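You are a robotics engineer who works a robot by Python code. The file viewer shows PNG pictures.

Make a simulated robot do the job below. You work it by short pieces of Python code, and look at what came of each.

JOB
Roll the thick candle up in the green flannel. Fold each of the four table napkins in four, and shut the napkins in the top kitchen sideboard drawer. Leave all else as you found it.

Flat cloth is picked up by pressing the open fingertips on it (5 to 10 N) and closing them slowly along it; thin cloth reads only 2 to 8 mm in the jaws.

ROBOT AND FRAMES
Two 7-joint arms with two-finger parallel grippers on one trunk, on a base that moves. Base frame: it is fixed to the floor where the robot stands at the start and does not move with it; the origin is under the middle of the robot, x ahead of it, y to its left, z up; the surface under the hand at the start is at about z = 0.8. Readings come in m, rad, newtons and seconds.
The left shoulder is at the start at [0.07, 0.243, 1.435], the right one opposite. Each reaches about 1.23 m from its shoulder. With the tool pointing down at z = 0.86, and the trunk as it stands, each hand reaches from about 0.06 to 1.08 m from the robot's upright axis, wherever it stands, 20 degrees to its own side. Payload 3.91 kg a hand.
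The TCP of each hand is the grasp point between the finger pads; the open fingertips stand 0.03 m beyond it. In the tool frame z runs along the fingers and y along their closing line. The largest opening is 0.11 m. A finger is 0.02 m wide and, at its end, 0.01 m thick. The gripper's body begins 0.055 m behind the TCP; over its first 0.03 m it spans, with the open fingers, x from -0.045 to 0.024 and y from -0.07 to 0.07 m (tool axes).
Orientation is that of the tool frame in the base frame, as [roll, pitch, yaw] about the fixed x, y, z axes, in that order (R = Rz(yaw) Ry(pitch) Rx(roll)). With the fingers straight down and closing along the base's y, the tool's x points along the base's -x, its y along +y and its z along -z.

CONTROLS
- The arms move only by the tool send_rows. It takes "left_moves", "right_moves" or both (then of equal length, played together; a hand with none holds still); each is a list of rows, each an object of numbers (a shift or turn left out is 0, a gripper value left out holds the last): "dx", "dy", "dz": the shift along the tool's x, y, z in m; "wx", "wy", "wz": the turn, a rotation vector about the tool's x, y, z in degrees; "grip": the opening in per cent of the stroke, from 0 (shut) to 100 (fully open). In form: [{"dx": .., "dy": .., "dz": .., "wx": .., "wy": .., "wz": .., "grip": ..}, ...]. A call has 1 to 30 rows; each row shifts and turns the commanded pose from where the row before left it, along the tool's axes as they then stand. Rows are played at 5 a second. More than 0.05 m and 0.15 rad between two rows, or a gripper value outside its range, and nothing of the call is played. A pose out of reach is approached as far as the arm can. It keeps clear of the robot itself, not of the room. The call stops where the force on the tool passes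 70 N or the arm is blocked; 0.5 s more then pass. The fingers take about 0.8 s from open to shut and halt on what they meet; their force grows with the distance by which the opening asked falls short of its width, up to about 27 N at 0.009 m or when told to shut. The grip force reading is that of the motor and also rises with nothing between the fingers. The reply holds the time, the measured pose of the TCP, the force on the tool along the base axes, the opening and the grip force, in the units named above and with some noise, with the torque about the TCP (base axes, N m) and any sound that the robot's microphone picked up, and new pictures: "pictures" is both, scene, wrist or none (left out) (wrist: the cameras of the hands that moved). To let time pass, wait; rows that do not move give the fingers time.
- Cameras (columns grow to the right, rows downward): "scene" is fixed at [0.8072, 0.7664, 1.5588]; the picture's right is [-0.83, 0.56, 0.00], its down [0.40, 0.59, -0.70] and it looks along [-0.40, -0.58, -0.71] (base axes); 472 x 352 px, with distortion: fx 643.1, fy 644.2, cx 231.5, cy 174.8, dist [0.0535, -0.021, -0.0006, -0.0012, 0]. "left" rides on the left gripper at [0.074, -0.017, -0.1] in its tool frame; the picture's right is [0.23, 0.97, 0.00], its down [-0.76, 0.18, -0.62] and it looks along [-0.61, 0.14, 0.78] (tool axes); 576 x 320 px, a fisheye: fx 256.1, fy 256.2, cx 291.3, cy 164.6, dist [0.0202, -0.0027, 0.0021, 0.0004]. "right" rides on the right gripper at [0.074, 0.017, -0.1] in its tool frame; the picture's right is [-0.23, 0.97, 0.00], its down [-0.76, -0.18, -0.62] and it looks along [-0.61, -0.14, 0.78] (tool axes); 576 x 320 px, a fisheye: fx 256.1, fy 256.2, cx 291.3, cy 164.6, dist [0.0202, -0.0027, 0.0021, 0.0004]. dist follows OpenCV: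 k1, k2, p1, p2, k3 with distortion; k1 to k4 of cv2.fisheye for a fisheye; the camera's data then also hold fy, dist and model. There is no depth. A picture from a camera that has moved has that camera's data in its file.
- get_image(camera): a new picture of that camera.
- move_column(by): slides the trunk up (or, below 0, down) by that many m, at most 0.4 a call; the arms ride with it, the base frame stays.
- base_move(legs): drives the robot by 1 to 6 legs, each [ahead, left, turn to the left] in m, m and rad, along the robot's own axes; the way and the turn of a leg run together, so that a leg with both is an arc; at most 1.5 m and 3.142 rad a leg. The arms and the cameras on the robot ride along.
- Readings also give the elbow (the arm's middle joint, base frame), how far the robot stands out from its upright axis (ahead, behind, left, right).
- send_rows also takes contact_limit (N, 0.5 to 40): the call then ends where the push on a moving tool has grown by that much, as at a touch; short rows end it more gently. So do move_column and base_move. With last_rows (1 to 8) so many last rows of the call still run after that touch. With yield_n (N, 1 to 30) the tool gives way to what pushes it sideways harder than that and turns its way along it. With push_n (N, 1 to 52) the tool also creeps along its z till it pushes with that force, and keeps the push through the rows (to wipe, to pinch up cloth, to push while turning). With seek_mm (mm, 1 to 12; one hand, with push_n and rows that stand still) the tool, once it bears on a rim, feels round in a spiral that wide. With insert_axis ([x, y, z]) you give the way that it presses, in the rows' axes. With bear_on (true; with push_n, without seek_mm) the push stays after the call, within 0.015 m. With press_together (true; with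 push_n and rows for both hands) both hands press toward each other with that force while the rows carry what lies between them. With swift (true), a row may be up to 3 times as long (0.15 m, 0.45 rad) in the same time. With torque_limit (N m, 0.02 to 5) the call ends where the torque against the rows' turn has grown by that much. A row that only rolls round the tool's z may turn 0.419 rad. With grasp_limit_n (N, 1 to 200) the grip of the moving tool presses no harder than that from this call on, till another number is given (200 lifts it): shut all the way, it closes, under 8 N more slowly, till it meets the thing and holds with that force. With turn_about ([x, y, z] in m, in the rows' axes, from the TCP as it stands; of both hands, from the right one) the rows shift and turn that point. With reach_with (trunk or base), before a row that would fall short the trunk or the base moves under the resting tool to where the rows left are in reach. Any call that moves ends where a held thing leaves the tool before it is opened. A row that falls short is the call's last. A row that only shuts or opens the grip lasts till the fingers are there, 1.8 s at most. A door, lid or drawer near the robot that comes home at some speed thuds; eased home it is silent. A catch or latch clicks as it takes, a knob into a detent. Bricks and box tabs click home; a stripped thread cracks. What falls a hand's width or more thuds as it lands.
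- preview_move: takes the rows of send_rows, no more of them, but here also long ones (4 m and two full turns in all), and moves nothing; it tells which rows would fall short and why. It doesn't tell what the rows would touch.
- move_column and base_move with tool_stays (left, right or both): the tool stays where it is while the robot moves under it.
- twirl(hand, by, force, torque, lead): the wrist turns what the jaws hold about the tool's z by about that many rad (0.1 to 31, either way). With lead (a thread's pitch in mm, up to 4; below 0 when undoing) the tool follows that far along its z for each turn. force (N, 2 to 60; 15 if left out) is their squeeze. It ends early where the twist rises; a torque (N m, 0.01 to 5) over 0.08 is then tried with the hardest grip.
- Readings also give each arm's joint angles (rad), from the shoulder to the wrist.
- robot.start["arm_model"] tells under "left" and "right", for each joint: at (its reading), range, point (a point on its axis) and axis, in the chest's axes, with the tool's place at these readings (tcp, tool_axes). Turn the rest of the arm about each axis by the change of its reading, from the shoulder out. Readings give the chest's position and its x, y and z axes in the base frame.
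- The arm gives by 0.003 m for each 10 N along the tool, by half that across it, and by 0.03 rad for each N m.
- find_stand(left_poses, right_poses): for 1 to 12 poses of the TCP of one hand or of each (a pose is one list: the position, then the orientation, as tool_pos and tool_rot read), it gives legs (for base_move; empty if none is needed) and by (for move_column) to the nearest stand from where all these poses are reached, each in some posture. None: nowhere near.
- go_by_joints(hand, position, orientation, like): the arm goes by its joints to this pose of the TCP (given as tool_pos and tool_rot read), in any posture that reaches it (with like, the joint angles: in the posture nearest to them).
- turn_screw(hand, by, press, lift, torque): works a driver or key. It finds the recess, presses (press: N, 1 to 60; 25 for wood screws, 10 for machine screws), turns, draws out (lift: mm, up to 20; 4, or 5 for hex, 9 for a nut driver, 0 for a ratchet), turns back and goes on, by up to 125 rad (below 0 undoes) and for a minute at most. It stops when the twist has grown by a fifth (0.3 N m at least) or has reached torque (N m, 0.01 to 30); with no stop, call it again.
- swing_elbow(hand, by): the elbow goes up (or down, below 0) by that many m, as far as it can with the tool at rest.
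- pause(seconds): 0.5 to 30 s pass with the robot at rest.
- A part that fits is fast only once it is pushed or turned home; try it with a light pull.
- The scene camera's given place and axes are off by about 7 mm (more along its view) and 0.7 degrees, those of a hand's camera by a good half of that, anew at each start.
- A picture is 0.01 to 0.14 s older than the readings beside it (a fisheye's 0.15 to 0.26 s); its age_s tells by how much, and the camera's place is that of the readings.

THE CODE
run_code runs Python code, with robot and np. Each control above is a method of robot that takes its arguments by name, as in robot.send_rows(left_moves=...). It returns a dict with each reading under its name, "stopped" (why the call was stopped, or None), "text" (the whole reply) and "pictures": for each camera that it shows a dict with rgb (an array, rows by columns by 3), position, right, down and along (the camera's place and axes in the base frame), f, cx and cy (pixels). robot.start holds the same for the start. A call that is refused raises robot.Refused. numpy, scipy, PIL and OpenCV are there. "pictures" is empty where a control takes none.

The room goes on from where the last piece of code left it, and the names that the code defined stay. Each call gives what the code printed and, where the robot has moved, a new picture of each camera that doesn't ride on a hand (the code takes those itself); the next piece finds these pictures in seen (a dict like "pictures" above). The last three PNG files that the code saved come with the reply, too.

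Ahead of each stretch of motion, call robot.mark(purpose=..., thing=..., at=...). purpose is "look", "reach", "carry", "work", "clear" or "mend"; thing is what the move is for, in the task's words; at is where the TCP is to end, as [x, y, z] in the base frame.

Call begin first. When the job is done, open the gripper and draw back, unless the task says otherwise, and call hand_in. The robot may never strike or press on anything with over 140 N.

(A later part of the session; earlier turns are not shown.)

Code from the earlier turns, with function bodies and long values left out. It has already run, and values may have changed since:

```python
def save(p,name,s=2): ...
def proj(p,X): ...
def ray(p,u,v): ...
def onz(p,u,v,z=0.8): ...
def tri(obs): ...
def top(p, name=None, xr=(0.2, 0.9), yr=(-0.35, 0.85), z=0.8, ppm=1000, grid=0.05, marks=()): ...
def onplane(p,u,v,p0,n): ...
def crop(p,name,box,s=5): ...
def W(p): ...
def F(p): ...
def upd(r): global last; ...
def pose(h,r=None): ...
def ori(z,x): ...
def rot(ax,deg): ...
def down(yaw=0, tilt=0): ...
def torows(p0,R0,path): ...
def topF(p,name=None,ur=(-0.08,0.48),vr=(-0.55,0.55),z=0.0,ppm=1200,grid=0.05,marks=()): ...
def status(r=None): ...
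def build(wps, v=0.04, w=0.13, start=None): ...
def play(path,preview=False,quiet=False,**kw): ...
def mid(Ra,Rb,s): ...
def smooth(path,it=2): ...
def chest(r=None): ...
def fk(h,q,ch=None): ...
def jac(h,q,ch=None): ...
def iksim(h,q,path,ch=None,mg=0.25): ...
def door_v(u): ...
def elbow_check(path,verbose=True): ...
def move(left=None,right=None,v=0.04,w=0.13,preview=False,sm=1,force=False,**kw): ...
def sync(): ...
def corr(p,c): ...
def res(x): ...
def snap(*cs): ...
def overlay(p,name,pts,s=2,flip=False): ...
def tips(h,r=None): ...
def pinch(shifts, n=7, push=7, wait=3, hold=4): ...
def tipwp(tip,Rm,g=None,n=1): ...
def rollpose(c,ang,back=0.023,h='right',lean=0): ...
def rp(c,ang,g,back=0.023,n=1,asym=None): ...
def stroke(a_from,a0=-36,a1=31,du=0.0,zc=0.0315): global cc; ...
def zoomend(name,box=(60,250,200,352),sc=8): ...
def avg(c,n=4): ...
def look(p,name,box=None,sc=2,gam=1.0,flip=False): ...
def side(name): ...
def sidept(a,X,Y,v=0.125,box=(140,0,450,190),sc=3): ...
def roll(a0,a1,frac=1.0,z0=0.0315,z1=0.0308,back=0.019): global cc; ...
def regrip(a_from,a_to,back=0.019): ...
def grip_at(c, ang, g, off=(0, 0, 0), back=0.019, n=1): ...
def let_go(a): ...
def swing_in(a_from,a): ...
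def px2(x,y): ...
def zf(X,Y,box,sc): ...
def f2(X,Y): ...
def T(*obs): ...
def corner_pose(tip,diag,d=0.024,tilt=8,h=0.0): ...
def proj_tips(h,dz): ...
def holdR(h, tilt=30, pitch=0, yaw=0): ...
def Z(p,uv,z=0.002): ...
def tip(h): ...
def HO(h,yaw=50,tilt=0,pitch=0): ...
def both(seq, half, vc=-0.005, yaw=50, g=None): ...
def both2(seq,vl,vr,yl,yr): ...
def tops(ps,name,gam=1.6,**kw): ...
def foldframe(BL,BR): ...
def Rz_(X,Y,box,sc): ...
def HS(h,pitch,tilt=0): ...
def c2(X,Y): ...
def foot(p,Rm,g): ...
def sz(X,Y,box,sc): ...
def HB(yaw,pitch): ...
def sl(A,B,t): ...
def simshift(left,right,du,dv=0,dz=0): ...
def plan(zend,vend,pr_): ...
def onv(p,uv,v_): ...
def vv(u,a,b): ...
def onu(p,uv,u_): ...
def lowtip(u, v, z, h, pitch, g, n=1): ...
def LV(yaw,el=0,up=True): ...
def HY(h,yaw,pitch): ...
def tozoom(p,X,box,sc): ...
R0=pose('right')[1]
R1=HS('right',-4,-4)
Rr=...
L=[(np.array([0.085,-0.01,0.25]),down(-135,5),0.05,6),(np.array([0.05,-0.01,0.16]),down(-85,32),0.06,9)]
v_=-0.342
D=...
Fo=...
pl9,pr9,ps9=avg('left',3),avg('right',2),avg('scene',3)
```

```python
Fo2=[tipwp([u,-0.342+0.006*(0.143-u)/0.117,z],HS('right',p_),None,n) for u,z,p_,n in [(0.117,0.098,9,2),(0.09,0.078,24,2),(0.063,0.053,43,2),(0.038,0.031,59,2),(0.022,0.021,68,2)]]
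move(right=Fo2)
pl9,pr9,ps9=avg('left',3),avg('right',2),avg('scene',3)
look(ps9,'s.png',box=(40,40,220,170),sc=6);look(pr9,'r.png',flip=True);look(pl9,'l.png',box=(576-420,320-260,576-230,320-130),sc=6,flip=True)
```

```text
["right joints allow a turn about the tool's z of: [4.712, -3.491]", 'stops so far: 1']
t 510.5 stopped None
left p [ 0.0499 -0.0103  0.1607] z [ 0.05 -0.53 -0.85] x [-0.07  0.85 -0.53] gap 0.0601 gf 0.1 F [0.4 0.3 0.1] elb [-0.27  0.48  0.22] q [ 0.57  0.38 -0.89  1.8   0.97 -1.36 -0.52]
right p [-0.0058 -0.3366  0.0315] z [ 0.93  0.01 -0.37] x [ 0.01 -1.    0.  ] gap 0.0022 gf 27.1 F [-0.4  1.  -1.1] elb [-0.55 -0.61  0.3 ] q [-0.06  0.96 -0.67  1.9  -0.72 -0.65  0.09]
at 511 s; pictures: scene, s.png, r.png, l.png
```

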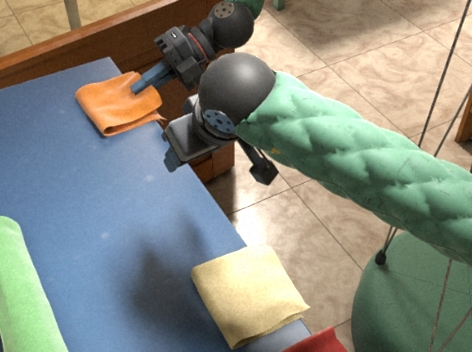

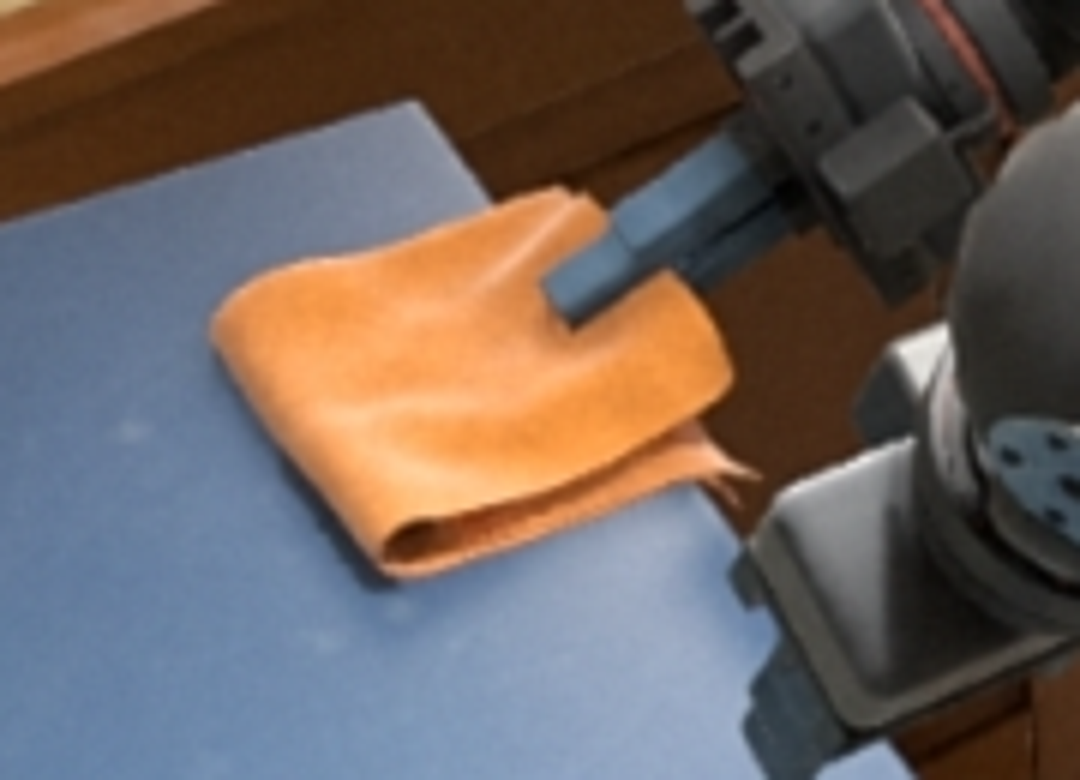

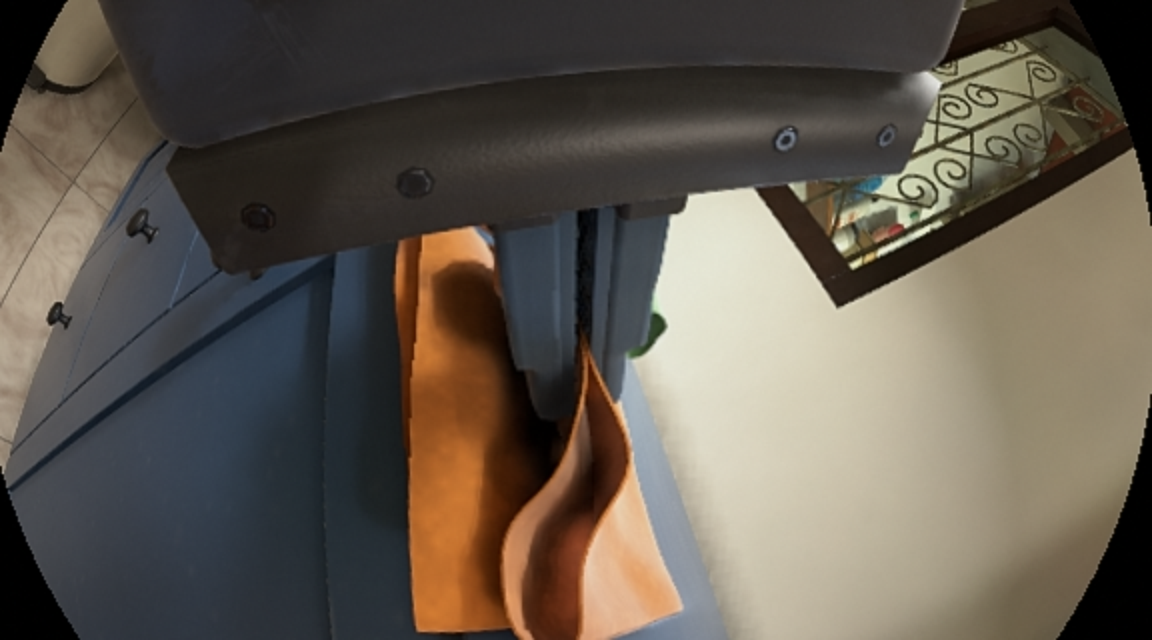

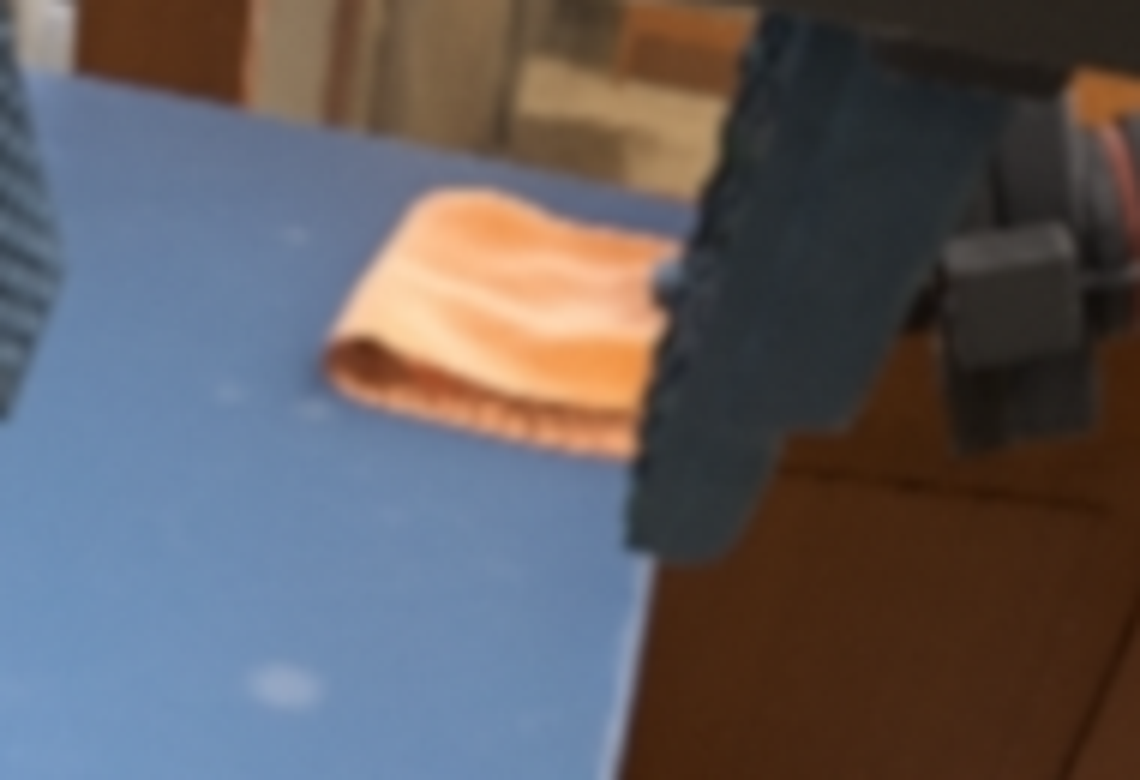

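```python
v_=-0.336
robot.mark(purpose='clear',thing='orange table napkin',at=list(W([-0.07,v_,0.04])))
move(right=[lowtip(0.019,v_,0.021,'right',74,0.024,4),lowtip(-0.005,v_,0.017,'right',78,0.026,3),lowtip(-0.04,v_,0.02,'right',74,0.032,2)],sm=0,quiet=True)
pr9,ps9=avg('right',2),avg('scene',3)
look(ps9,'s.png',box=(40,40,220,170),sc=6);look(pr9,'r.png',flip=True)
L=[(np.array([0.14,0.16,0.18]),down(-45,20),0.04,5),(np.array([0.235,0.29,0.165]),down(-12,14),0.036,5)]
Rr=[tipwp([-0.05,-0.27,0.08],sl(HS('right',74),down(35,70),0.4),0.04,5),tipwp([0.0,-0.13,0.125],down(35,68),0.045,6)]
move(left=L,right=Rr,preview=True)
```

```text
["right joints allow a turn about the tool's z of: [5.411, -3.491]", 'stops so far: 1']
   left elbow clearance 0.32 at [-0.26  0.53  0.25] end [-0.25  0.53  0.26] minz 0.22 q_end [ 0.64  0.48 -0.63  1.52  0.66 -1.56  0.32] least margin j6 0.44
   right elbow clearance 0.19 at [-0.59 -0.63  0.32] end [-0.52 -0.6   0.28] minz 0.28 q_end [ 0.05  0.9  -0.7   2.1   0.08 -0.37  0.66] least margin j4 0.39
13 rows: every row is in reach
at 513 s; pictures: scene, s.png, r.png
```

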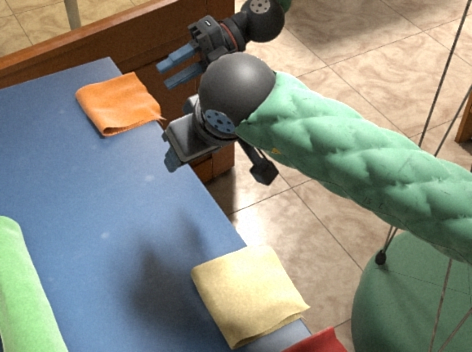

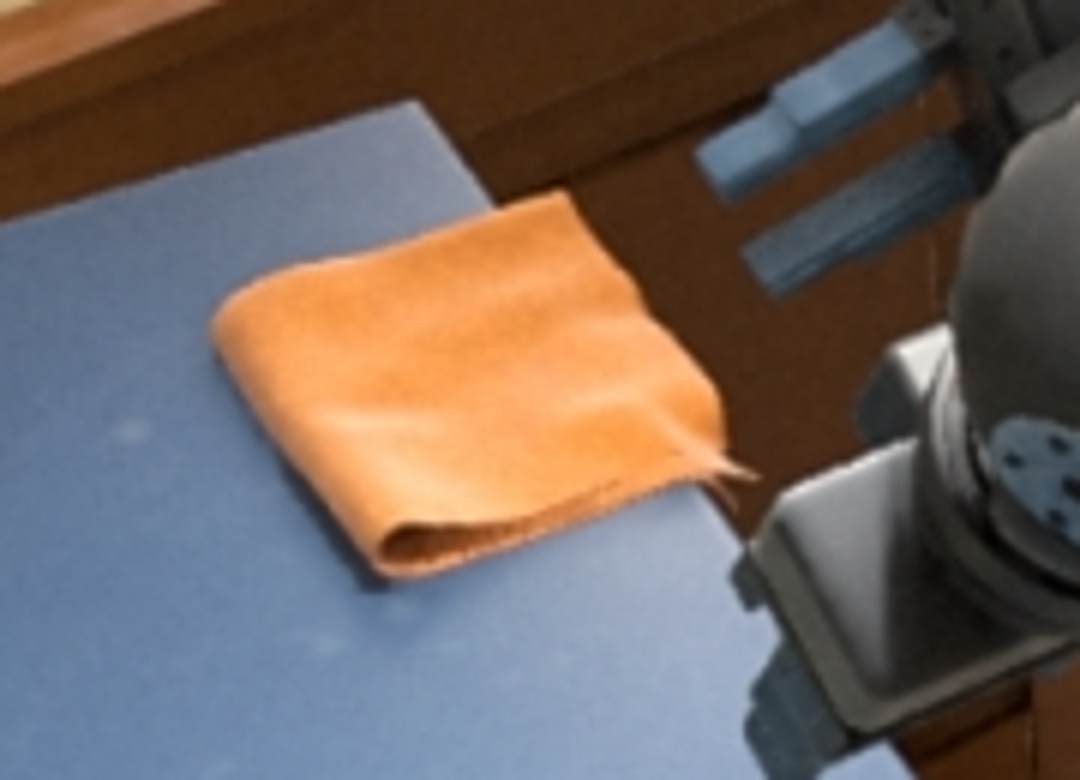

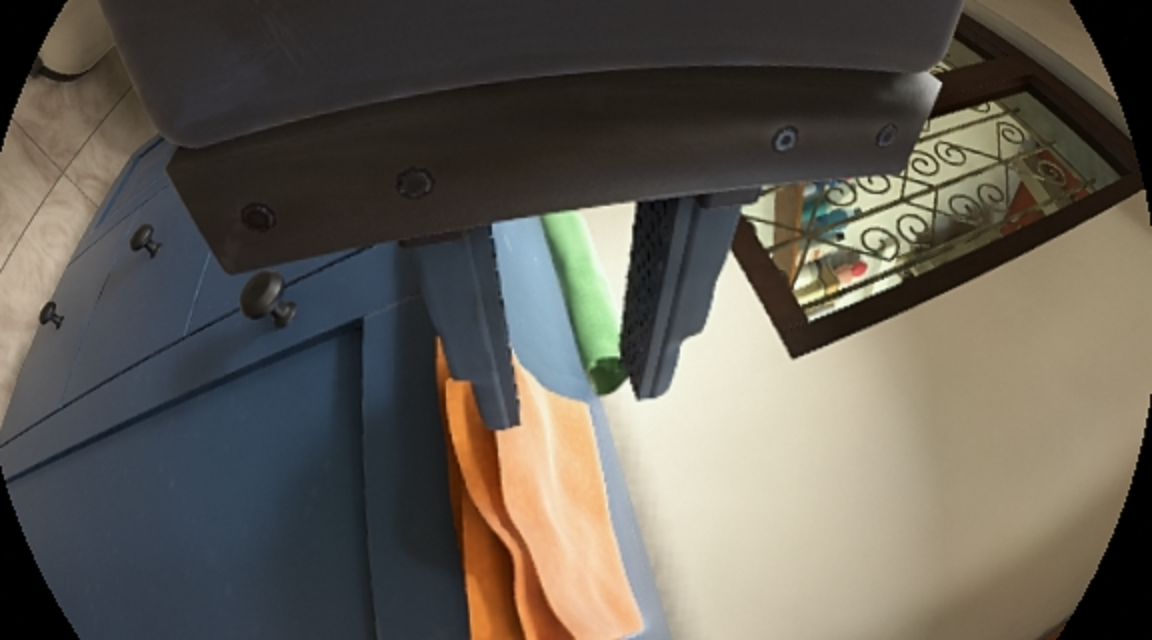

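```python
robot.mark(purpose='reach',thing='white table napkin',at=list(W(L[-1][0])))
move(left=L,right=Rr)
pl1,pr1,ps1=avg('left',6),avg('right',4),avg('scene',2)
look(pl1,'l.png',flip=True,gam=1.4);look(pr1,'r.png',flip=True,gam=1.4)
topF(dict(pl1,rgb=(255*(pl1['rgb']/255)**1.6).astype(np.uint8)),'t.png',ur=(0.2,0.45),vr=(0.13,0.45),ppm=3000,grid=0.05)
```

```text
["left joints allow a turn about the tool's z of: [3.665, -3.316]", "right joints allow a turn about the tool's z of: [3.84, -5.236]", 'stops so far: 1']
t 516.9 stopped None
left p [0.2348 0.2907 0.1651] z [ 0.24 -0.05 -0.97] x [-0.95  0.2  -0.24] gap 0.0363 gf 0.1 F [0.4 0.5 0.3] elb [-0.25  0.54  0.26] q [ 0.64  0.49 -0.63  1.55  0.66 -1.58  0.34]
right p [-0.0221 -0.1469  0.1374] z [ 0.76  0.53 -0.37] x [-0.31 -0.21 -0.93] gap 0.0433 gf 0.0 F [-1.9  0.9 -1.1] elb [-0.52 -0.6   0.29] q [ 0.03  0.92 -0.68  2.11  0.04 -0.35  0.7 ]
at 517 s; pictures: scene, l.png, r.png, t.png
```

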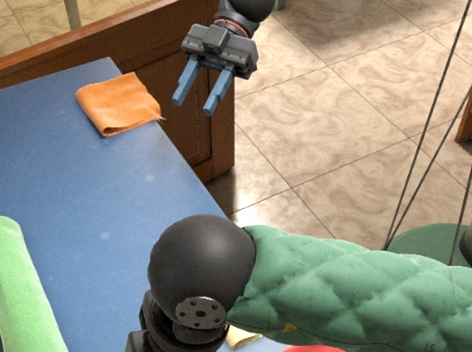

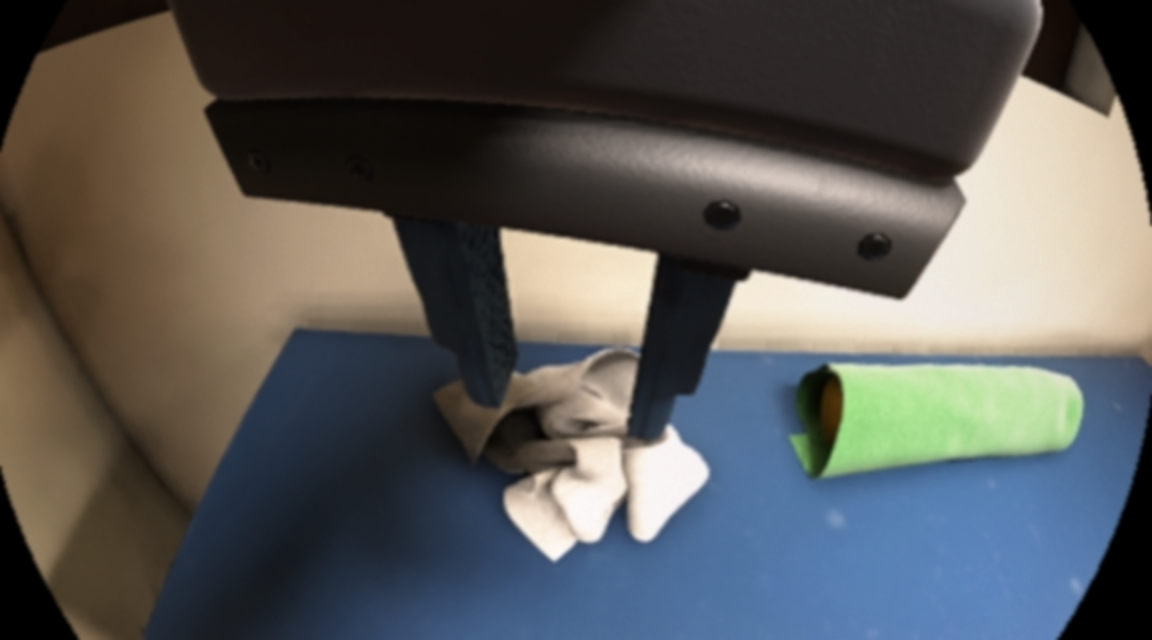

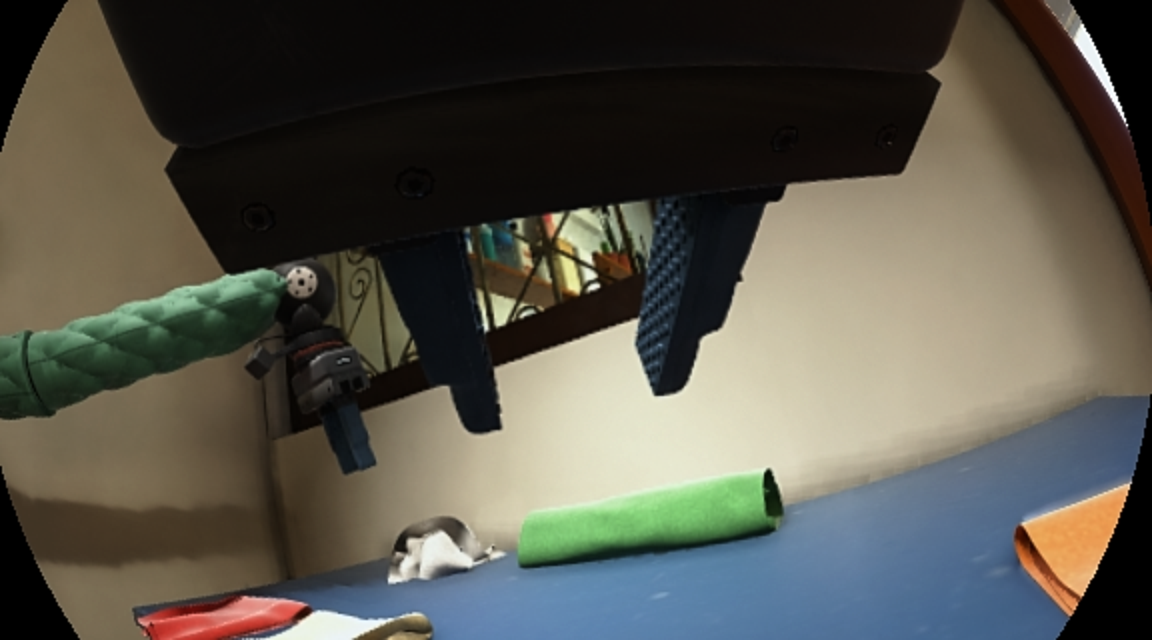

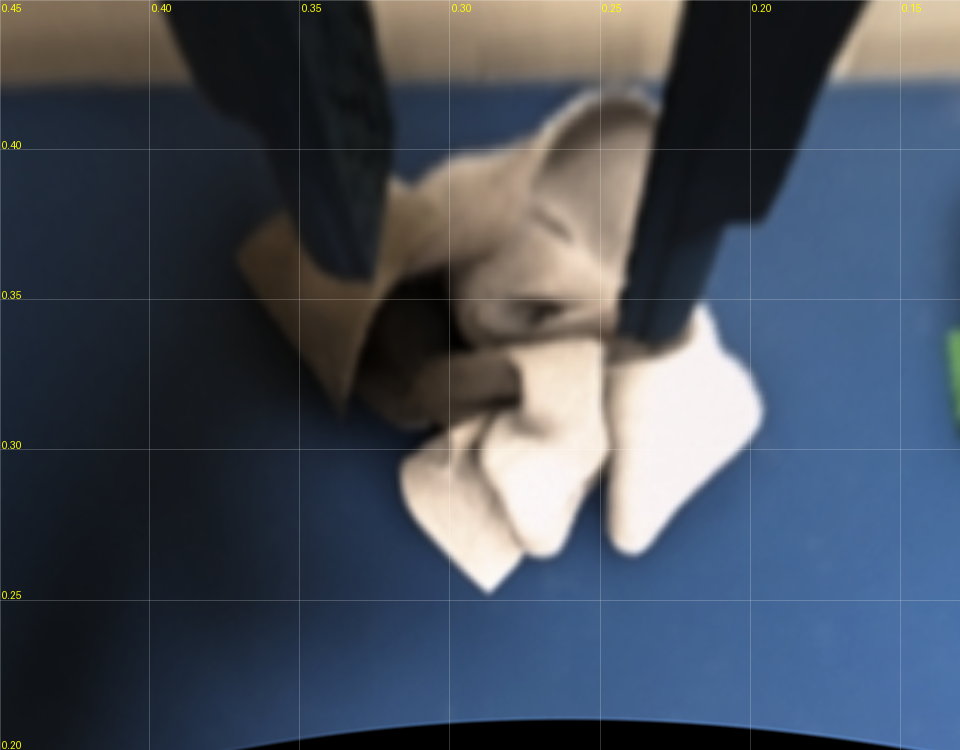

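```python
bl=(576-365,320-290,576-205,320-165);look(pl1,'l.png',box=bl,sc=7,flip=True,gam=1.3)
br=(576-262,320-298,576-186,320-250);look(pr1,'r.png',box=br,sc=14,flip=True,gam=1.6)
```

```text
at 517 s; pictures: l.png, r.png
```

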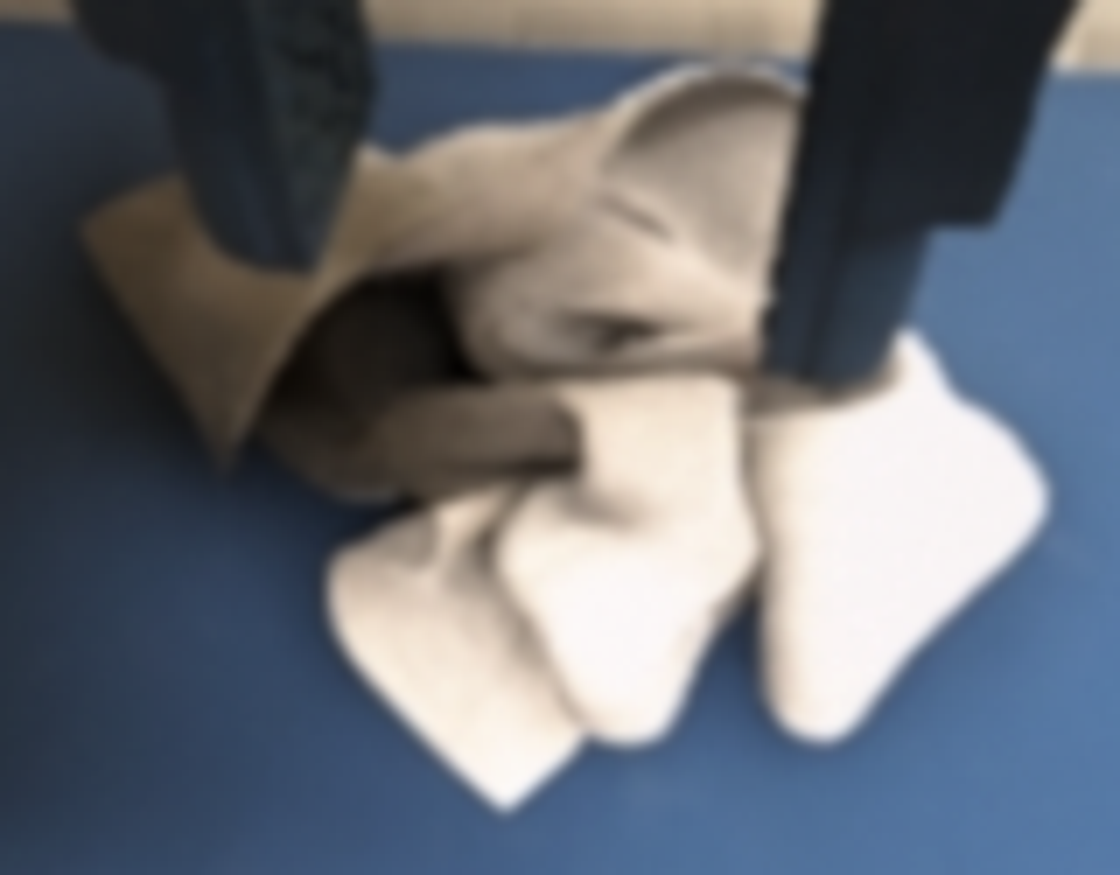

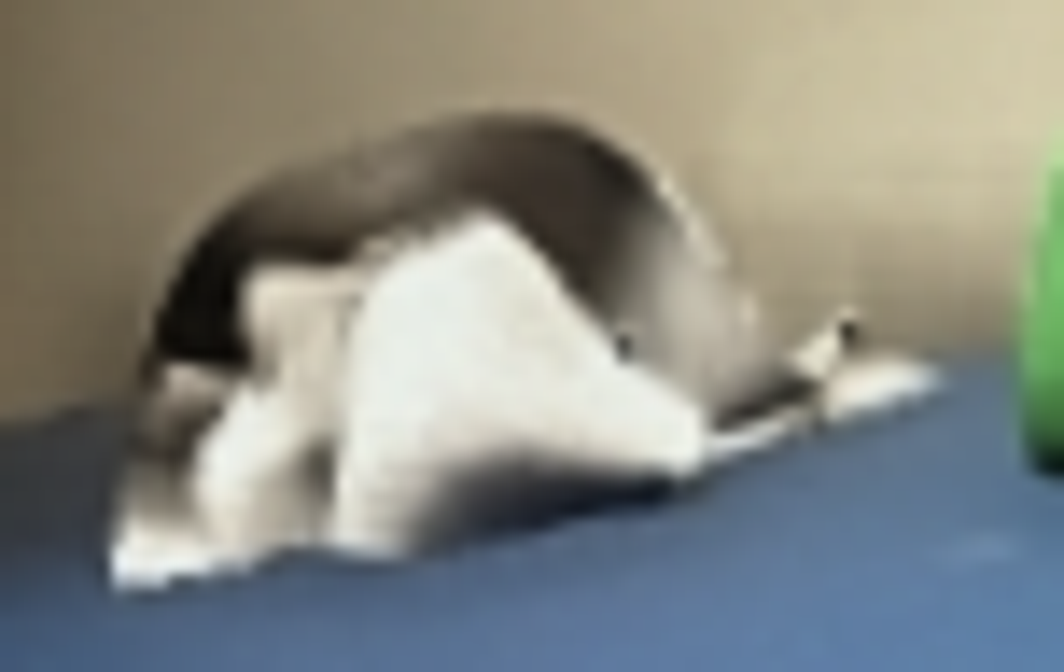

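```python
import inspect
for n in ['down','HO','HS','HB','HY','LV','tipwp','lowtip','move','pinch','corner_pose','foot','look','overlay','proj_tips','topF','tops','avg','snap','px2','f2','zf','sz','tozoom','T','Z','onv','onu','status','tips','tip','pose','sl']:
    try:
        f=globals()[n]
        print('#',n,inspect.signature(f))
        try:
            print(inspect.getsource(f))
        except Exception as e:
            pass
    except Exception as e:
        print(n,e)
status()
```

```text
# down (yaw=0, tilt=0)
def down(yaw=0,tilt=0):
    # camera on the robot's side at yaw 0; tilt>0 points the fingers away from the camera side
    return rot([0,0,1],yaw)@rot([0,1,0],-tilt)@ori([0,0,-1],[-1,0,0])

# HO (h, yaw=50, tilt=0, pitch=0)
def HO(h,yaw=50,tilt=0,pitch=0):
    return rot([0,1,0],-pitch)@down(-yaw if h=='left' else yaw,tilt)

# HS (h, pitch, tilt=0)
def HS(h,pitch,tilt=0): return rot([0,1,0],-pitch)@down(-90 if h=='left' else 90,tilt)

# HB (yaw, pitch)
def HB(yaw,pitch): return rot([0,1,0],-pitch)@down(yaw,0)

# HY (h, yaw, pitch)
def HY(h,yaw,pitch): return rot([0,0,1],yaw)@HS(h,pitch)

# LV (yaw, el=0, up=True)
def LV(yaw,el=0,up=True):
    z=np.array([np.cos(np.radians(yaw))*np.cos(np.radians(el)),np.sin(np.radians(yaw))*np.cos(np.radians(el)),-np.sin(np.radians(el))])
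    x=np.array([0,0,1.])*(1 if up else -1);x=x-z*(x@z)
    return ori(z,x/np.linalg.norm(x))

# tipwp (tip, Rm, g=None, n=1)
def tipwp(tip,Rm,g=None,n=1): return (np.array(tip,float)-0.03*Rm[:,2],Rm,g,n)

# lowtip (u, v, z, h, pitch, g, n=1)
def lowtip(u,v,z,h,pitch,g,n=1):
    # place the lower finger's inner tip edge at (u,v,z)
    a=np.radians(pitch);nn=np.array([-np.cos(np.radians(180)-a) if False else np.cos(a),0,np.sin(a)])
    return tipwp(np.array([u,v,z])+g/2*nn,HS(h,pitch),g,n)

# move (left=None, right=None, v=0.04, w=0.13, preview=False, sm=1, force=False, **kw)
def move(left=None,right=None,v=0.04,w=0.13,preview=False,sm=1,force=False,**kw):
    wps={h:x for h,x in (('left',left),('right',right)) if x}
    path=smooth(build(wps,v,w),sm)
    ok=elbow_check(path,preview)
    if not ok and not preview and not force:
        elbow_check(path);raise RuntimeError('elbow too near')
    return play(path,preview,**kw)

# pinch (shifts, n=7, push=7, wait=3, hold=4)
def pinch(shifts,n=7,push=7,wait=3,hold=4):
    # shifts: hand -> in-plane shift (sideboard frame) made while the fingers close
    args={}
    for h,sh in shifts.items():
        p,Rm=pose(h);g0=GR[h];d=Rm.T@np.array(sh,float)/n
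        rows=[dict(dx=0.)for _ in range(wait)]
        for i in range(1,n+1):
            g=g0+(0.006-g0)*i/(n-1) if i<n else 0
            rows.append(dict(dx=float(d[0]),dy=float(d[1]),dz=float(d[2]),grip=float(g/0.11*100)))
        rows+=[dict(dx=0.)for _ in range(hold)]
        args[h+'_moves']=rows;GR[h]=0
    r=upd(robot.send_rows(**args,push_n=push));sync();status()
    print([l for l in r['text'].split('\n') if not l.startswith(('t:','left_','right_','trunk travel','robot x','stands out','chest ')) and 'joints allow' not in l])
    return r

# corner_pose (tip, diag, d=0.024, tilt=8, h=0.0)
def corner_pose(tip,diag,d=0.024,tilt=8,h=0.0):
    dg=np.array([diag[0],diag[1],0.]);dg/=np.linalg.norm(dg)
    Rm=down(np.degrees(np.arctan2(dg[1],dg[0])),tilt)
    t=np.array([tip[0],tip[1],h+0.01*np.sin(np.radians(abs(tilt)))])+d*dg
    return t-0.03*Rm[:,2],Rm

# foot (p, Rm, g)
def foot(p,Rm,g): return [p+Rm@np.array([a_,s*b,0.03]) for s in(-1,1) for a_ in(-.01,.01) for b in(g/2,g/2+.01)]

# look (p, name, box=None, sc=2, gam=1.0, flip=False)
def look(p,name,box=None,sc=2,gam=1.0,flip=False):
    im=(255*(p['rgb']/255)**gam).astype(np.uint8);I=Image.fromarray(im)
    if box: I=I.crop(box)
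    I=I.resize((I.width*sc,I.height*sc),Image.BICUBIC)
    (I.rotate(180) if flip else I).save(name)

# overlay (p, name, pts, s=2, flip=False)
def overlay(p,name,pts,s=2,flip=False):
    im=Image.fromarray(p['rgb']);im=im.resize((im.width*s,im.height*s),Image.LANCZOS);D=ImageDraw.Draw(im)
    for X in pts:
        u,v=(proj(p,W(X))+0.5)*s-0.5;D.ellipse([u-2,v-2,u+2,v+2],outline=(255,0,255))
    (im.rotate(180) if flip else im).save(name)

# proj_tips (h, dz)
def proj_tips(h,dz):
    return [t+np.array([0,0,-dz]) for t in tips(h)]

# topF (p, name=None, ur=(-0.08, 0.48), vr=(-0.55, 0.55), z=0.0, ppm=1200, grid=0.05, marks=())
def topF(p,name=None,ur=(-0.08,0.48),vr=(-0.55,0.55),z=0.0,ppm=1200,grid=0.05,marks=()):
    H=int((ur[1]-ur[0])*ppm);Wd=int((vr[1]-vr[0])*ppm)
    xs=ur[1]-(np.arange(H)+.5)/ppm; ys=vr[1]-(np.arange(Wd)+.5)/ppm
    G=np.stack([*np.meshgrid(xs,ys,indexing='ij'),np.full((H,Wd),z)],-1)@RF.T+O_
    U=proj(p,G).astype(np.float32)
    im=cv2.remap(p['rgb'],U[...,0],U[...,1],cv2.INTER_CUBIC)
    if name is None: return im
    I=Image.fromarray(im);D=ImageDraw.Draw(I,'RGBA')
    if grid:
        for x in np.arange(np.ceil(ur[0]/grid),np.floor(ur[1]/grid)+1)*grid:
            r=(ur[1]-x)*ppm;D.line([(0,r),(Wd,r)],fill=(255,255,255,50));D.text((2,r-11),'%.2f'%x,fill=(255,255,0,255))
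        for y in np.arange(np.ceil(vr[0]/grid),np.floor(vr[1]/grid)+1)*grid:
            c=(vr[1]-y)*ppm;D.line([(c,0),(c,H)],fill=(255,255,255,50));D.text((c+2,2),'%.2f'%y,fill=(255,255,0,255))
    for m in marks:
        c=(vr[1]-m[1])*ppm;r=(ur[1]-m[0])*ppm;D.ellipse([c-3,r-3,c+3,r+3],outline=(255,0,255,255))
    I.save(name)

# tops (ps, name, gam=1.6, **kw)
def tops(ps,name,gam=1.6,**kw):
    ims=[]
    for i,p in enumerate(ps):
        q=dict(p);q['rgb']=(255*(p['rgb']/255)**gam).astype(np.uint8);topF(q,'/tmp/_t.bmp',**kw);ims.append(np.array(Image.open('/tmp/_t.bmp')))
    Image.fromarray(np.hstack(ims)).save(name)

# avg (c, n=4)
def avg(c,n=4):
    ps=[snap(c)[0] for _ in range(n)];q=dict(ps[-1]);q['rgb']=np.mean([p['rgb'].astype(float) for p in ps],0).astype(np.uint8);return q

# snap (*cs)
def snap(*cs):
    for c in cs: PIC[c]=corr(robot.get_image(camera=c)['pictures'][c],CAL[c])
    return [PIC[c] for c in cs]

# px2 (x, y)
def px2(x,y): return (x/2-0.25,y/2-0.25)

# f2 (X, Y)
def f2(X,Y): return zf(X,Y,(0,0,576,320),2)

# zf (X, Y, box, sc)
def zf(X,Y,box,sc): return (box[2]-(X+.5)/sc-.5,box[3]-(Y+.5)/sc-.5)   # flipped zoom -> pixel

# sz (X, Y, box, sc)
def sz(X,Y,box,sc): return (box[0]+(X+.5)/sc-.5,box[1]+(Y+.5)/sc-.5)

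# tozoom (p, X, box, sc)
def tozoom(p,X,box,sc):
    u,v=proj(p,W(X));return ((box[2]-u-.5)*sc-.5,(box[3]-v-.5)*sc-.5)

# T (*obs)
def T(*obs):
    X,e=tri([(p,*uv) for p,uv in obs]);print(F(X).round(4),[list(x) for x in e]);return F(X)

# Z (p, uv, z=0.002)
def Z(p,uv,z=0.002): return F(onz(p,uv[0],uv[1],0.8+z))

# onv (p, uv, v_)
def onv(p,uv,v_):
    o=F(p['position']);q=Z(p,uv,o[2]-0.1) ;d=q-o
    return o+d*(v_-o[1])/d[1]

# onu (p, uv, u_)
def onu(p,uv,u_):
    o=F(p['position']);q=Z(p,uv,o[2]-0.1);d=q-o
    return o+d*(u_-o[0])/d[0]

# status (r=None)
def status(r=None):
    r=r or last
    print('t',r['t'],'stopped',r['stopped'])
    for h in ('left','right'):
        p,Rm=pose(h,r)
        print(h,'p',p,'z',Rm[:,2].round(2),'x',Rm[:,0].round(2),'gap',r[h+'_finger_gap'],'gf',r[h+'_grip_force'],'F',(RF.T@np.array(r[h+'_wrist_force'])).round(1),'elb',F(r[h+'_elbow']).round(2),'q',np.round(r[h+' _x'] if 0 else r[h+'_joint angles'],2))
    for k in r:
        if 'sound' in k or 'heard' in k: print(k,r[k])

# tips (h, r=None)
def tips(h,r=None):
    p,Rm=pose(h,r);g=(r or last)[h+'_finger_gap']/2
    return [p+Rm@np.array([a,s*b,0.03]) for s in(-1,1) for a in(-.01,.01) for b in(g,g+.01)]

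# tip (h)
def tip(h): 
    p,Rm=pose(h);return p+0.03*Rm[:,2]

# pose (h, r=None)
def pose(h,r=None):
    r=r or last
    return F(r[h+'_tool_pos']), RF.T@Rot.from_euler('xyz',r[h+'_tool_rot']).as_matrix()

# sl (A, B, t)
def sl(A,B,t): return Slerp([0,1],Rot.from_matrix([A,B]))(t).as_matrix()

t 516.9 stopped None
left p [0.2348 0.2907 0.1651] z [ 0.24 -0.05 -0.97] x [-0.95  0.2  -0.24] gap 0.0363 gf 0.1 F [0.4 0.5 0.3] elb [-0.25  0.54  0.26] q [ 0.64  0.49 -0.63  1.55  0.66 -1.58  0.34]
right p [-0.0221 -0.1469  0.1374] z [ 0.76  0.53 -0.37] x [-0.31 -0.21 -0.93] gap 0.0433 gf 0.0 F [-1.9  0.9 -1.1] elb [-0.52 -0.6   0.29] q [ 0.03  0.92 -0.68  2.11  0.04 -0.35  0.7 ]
at 517 s; pictures: none, as the robot has not moved
```

```python
pl=avg('left',4);ps=avg('scene',4)
look(pl,'a.png',sc=2,gam=1.6)
look(ps,'b.png',sc=2,gam=1.3)
tops([pl,ps],'c.png',ur=(0.18,0.45),vr=(0.14,0.44),ppm=2200,z=0.005)
```

```text
at 517 s; pictures: a.png, b.png, c.png
```

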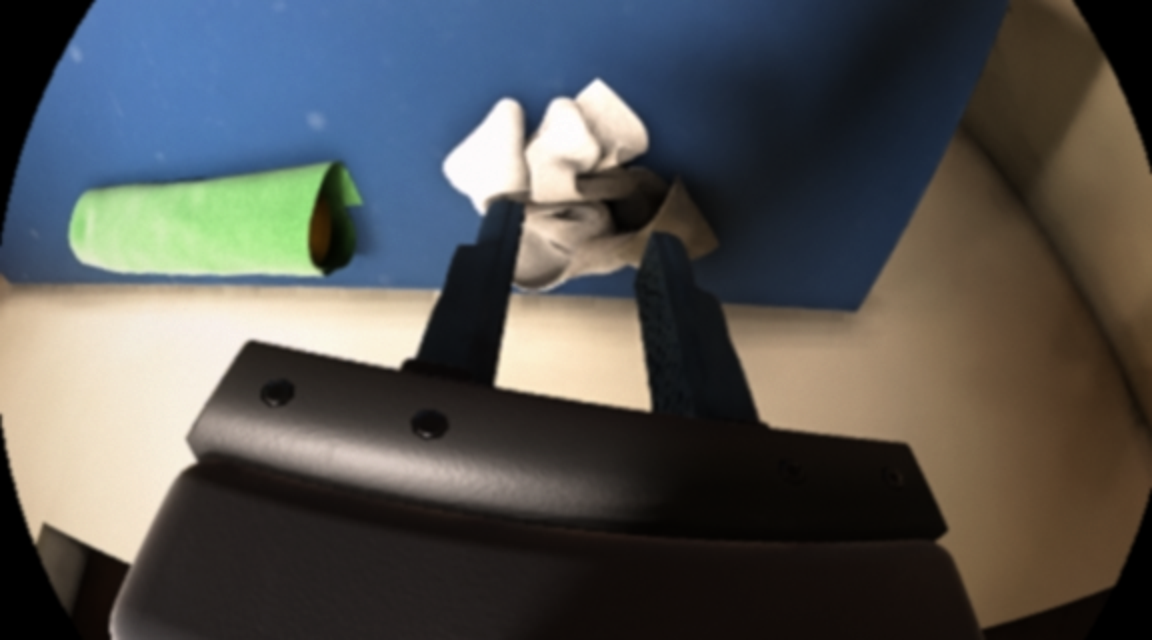

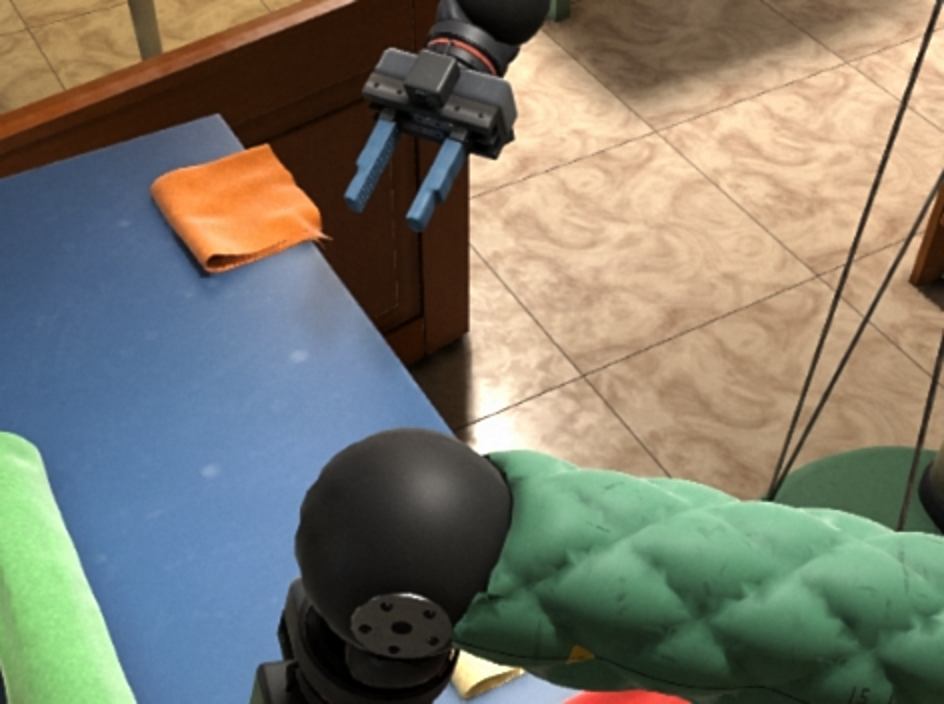

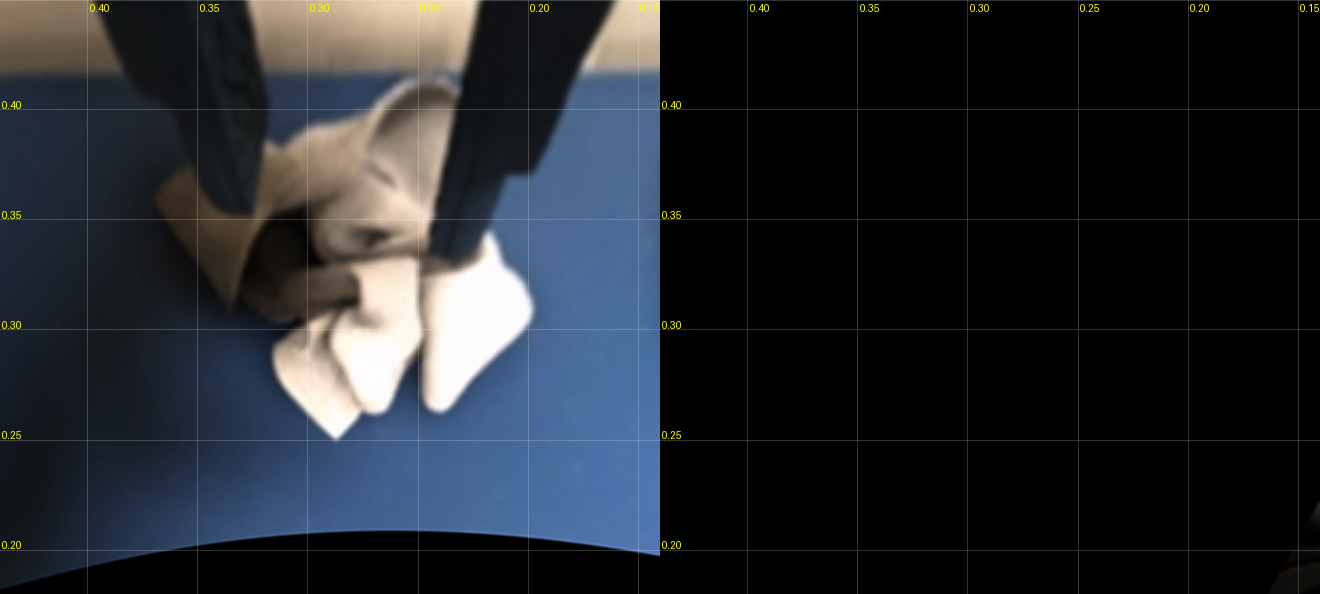

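```python
look(pl,'a.png',box=(210,25,380,160),sc=7,gam=1.0,flip=True)
look(pl,'b.png',box=(210,25,380,160),sc=7,gam=2.5,flip=True)
print(F(pl['position']))
```

```text
[0.1393 0.292  0.2503]
at 517 s; pictures: a.png, b.png
```

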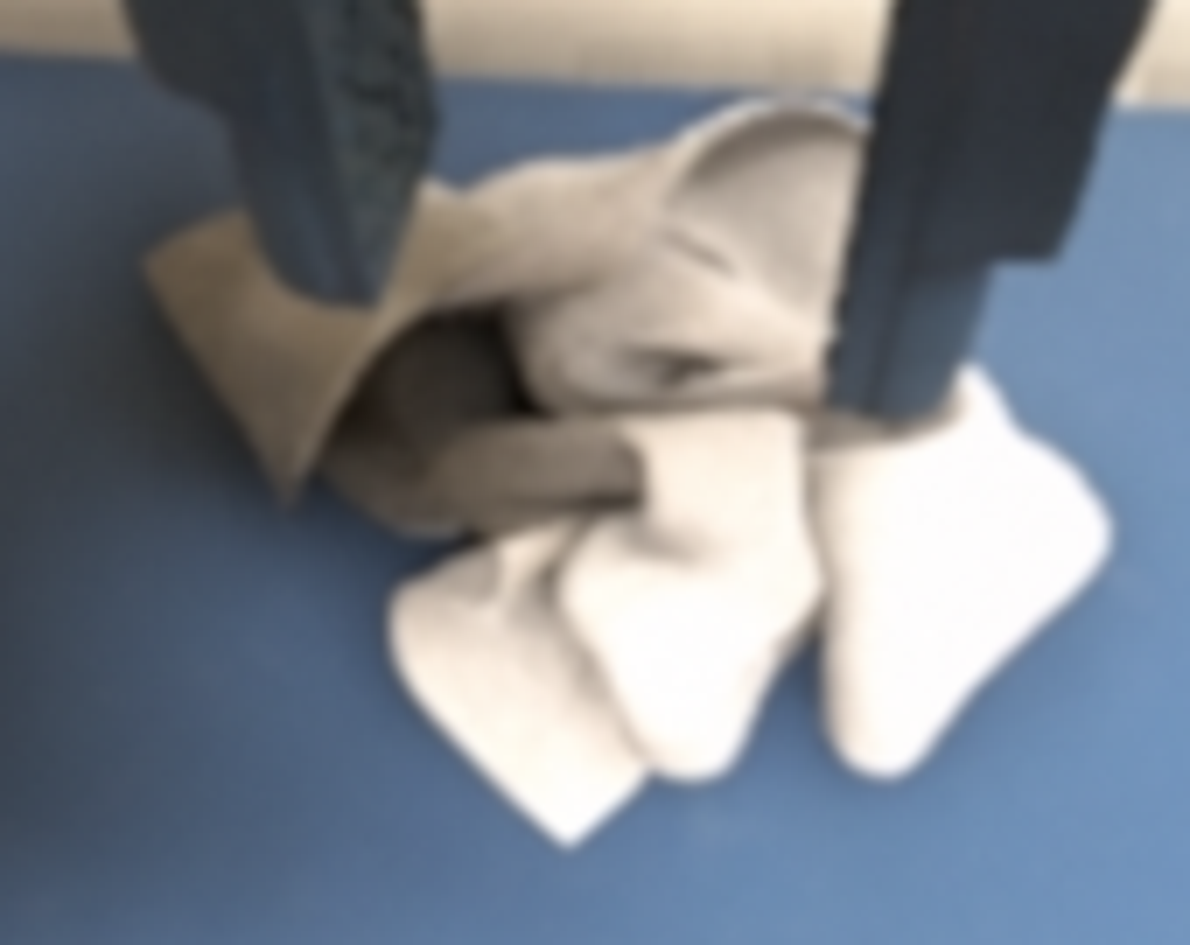

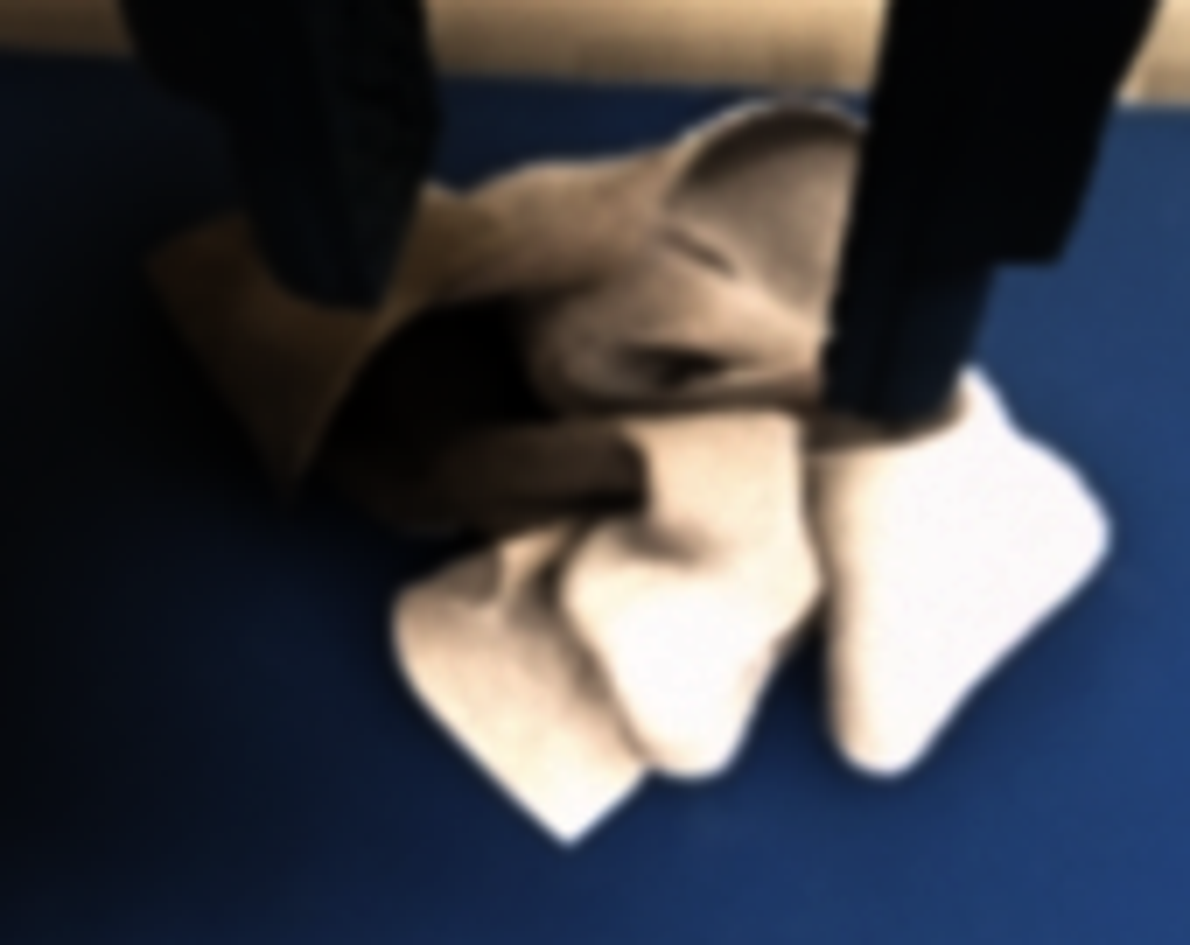

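```python
Rg=down(30,46)
d=Rg[:,2];print(d)
tp=np.array([0.339,0.340,0.02])-0.085*d+np.array([0,0,0.005])
print(tp, tp-0.03*d+Rg@np.array([0.074,-0.017,-0.1]))
move(left=[tipwp(tp,Rg,0.028)],preview=True)
```

```text
[ 0.623   0.3597 -0.6947]
[0.286  0.3094 0.084 ] [0.169  0.2222 0.1211]
   left elbow clearance 0.32 at [-0.25  0.53  0.25] end [-0.29  0.47  0.2 ] minz 0.20 q_end [ 0.5   0.36 -0.62  1.48 -0.14 -1.31  1.11] least margin j6 0.49
8 rows: every row is in reach
at 517 s; pictures: scene
```

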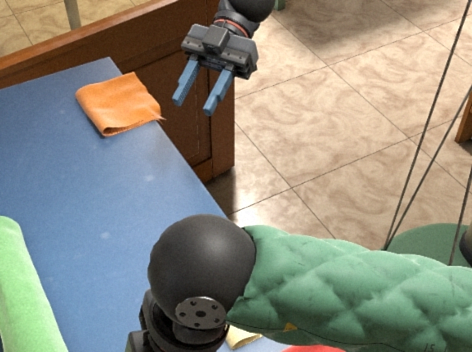

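```python
robot.mark(purpose='reach',thing='white napkin corner',at=list(W(tp-0.03*d)))
move(left=[tipwp(tp,Rg,0.028)])
pl2=avg('left',3)
look(pl2,'a.png',sc=2,gam=1.2,flip=True)
look(pl2,'b.png',box=(160,20,400,220),sc=5,gam=1.0,flip=True)
```

```text
["left joints allow a turn about the tool's z of: [5.236, -2.094]", 'stops so far: 1']
t 519.1 stopped None
left p [0.2676 0.2984 0.1056] z [ 0.63  0.36 -0.69] x [-0.6  -0.34 -0.72] gap 0.0273 gf 0.0 F [0.5 0.6 1. ] elb [-0.29  0.47  0.19] q [ 0.49  0.36 -0.61  1.51 -0.16 -1.33  1.1 ]
right p [-0.0224 -0.1468  0.1376] z [ 0.76  0.53 -0.37] x [-0.3  -0.21 -0.93] gap 0.0433 gf 0.0 F [-1.5  1.  -1.2] elb [-0.52 -0.6   0.29] q [ 0.03  0.92 -0.68  2.11  0.04 -0.36  0.7 ]
at 519 s; pictures: scene, a.png, b.png
```

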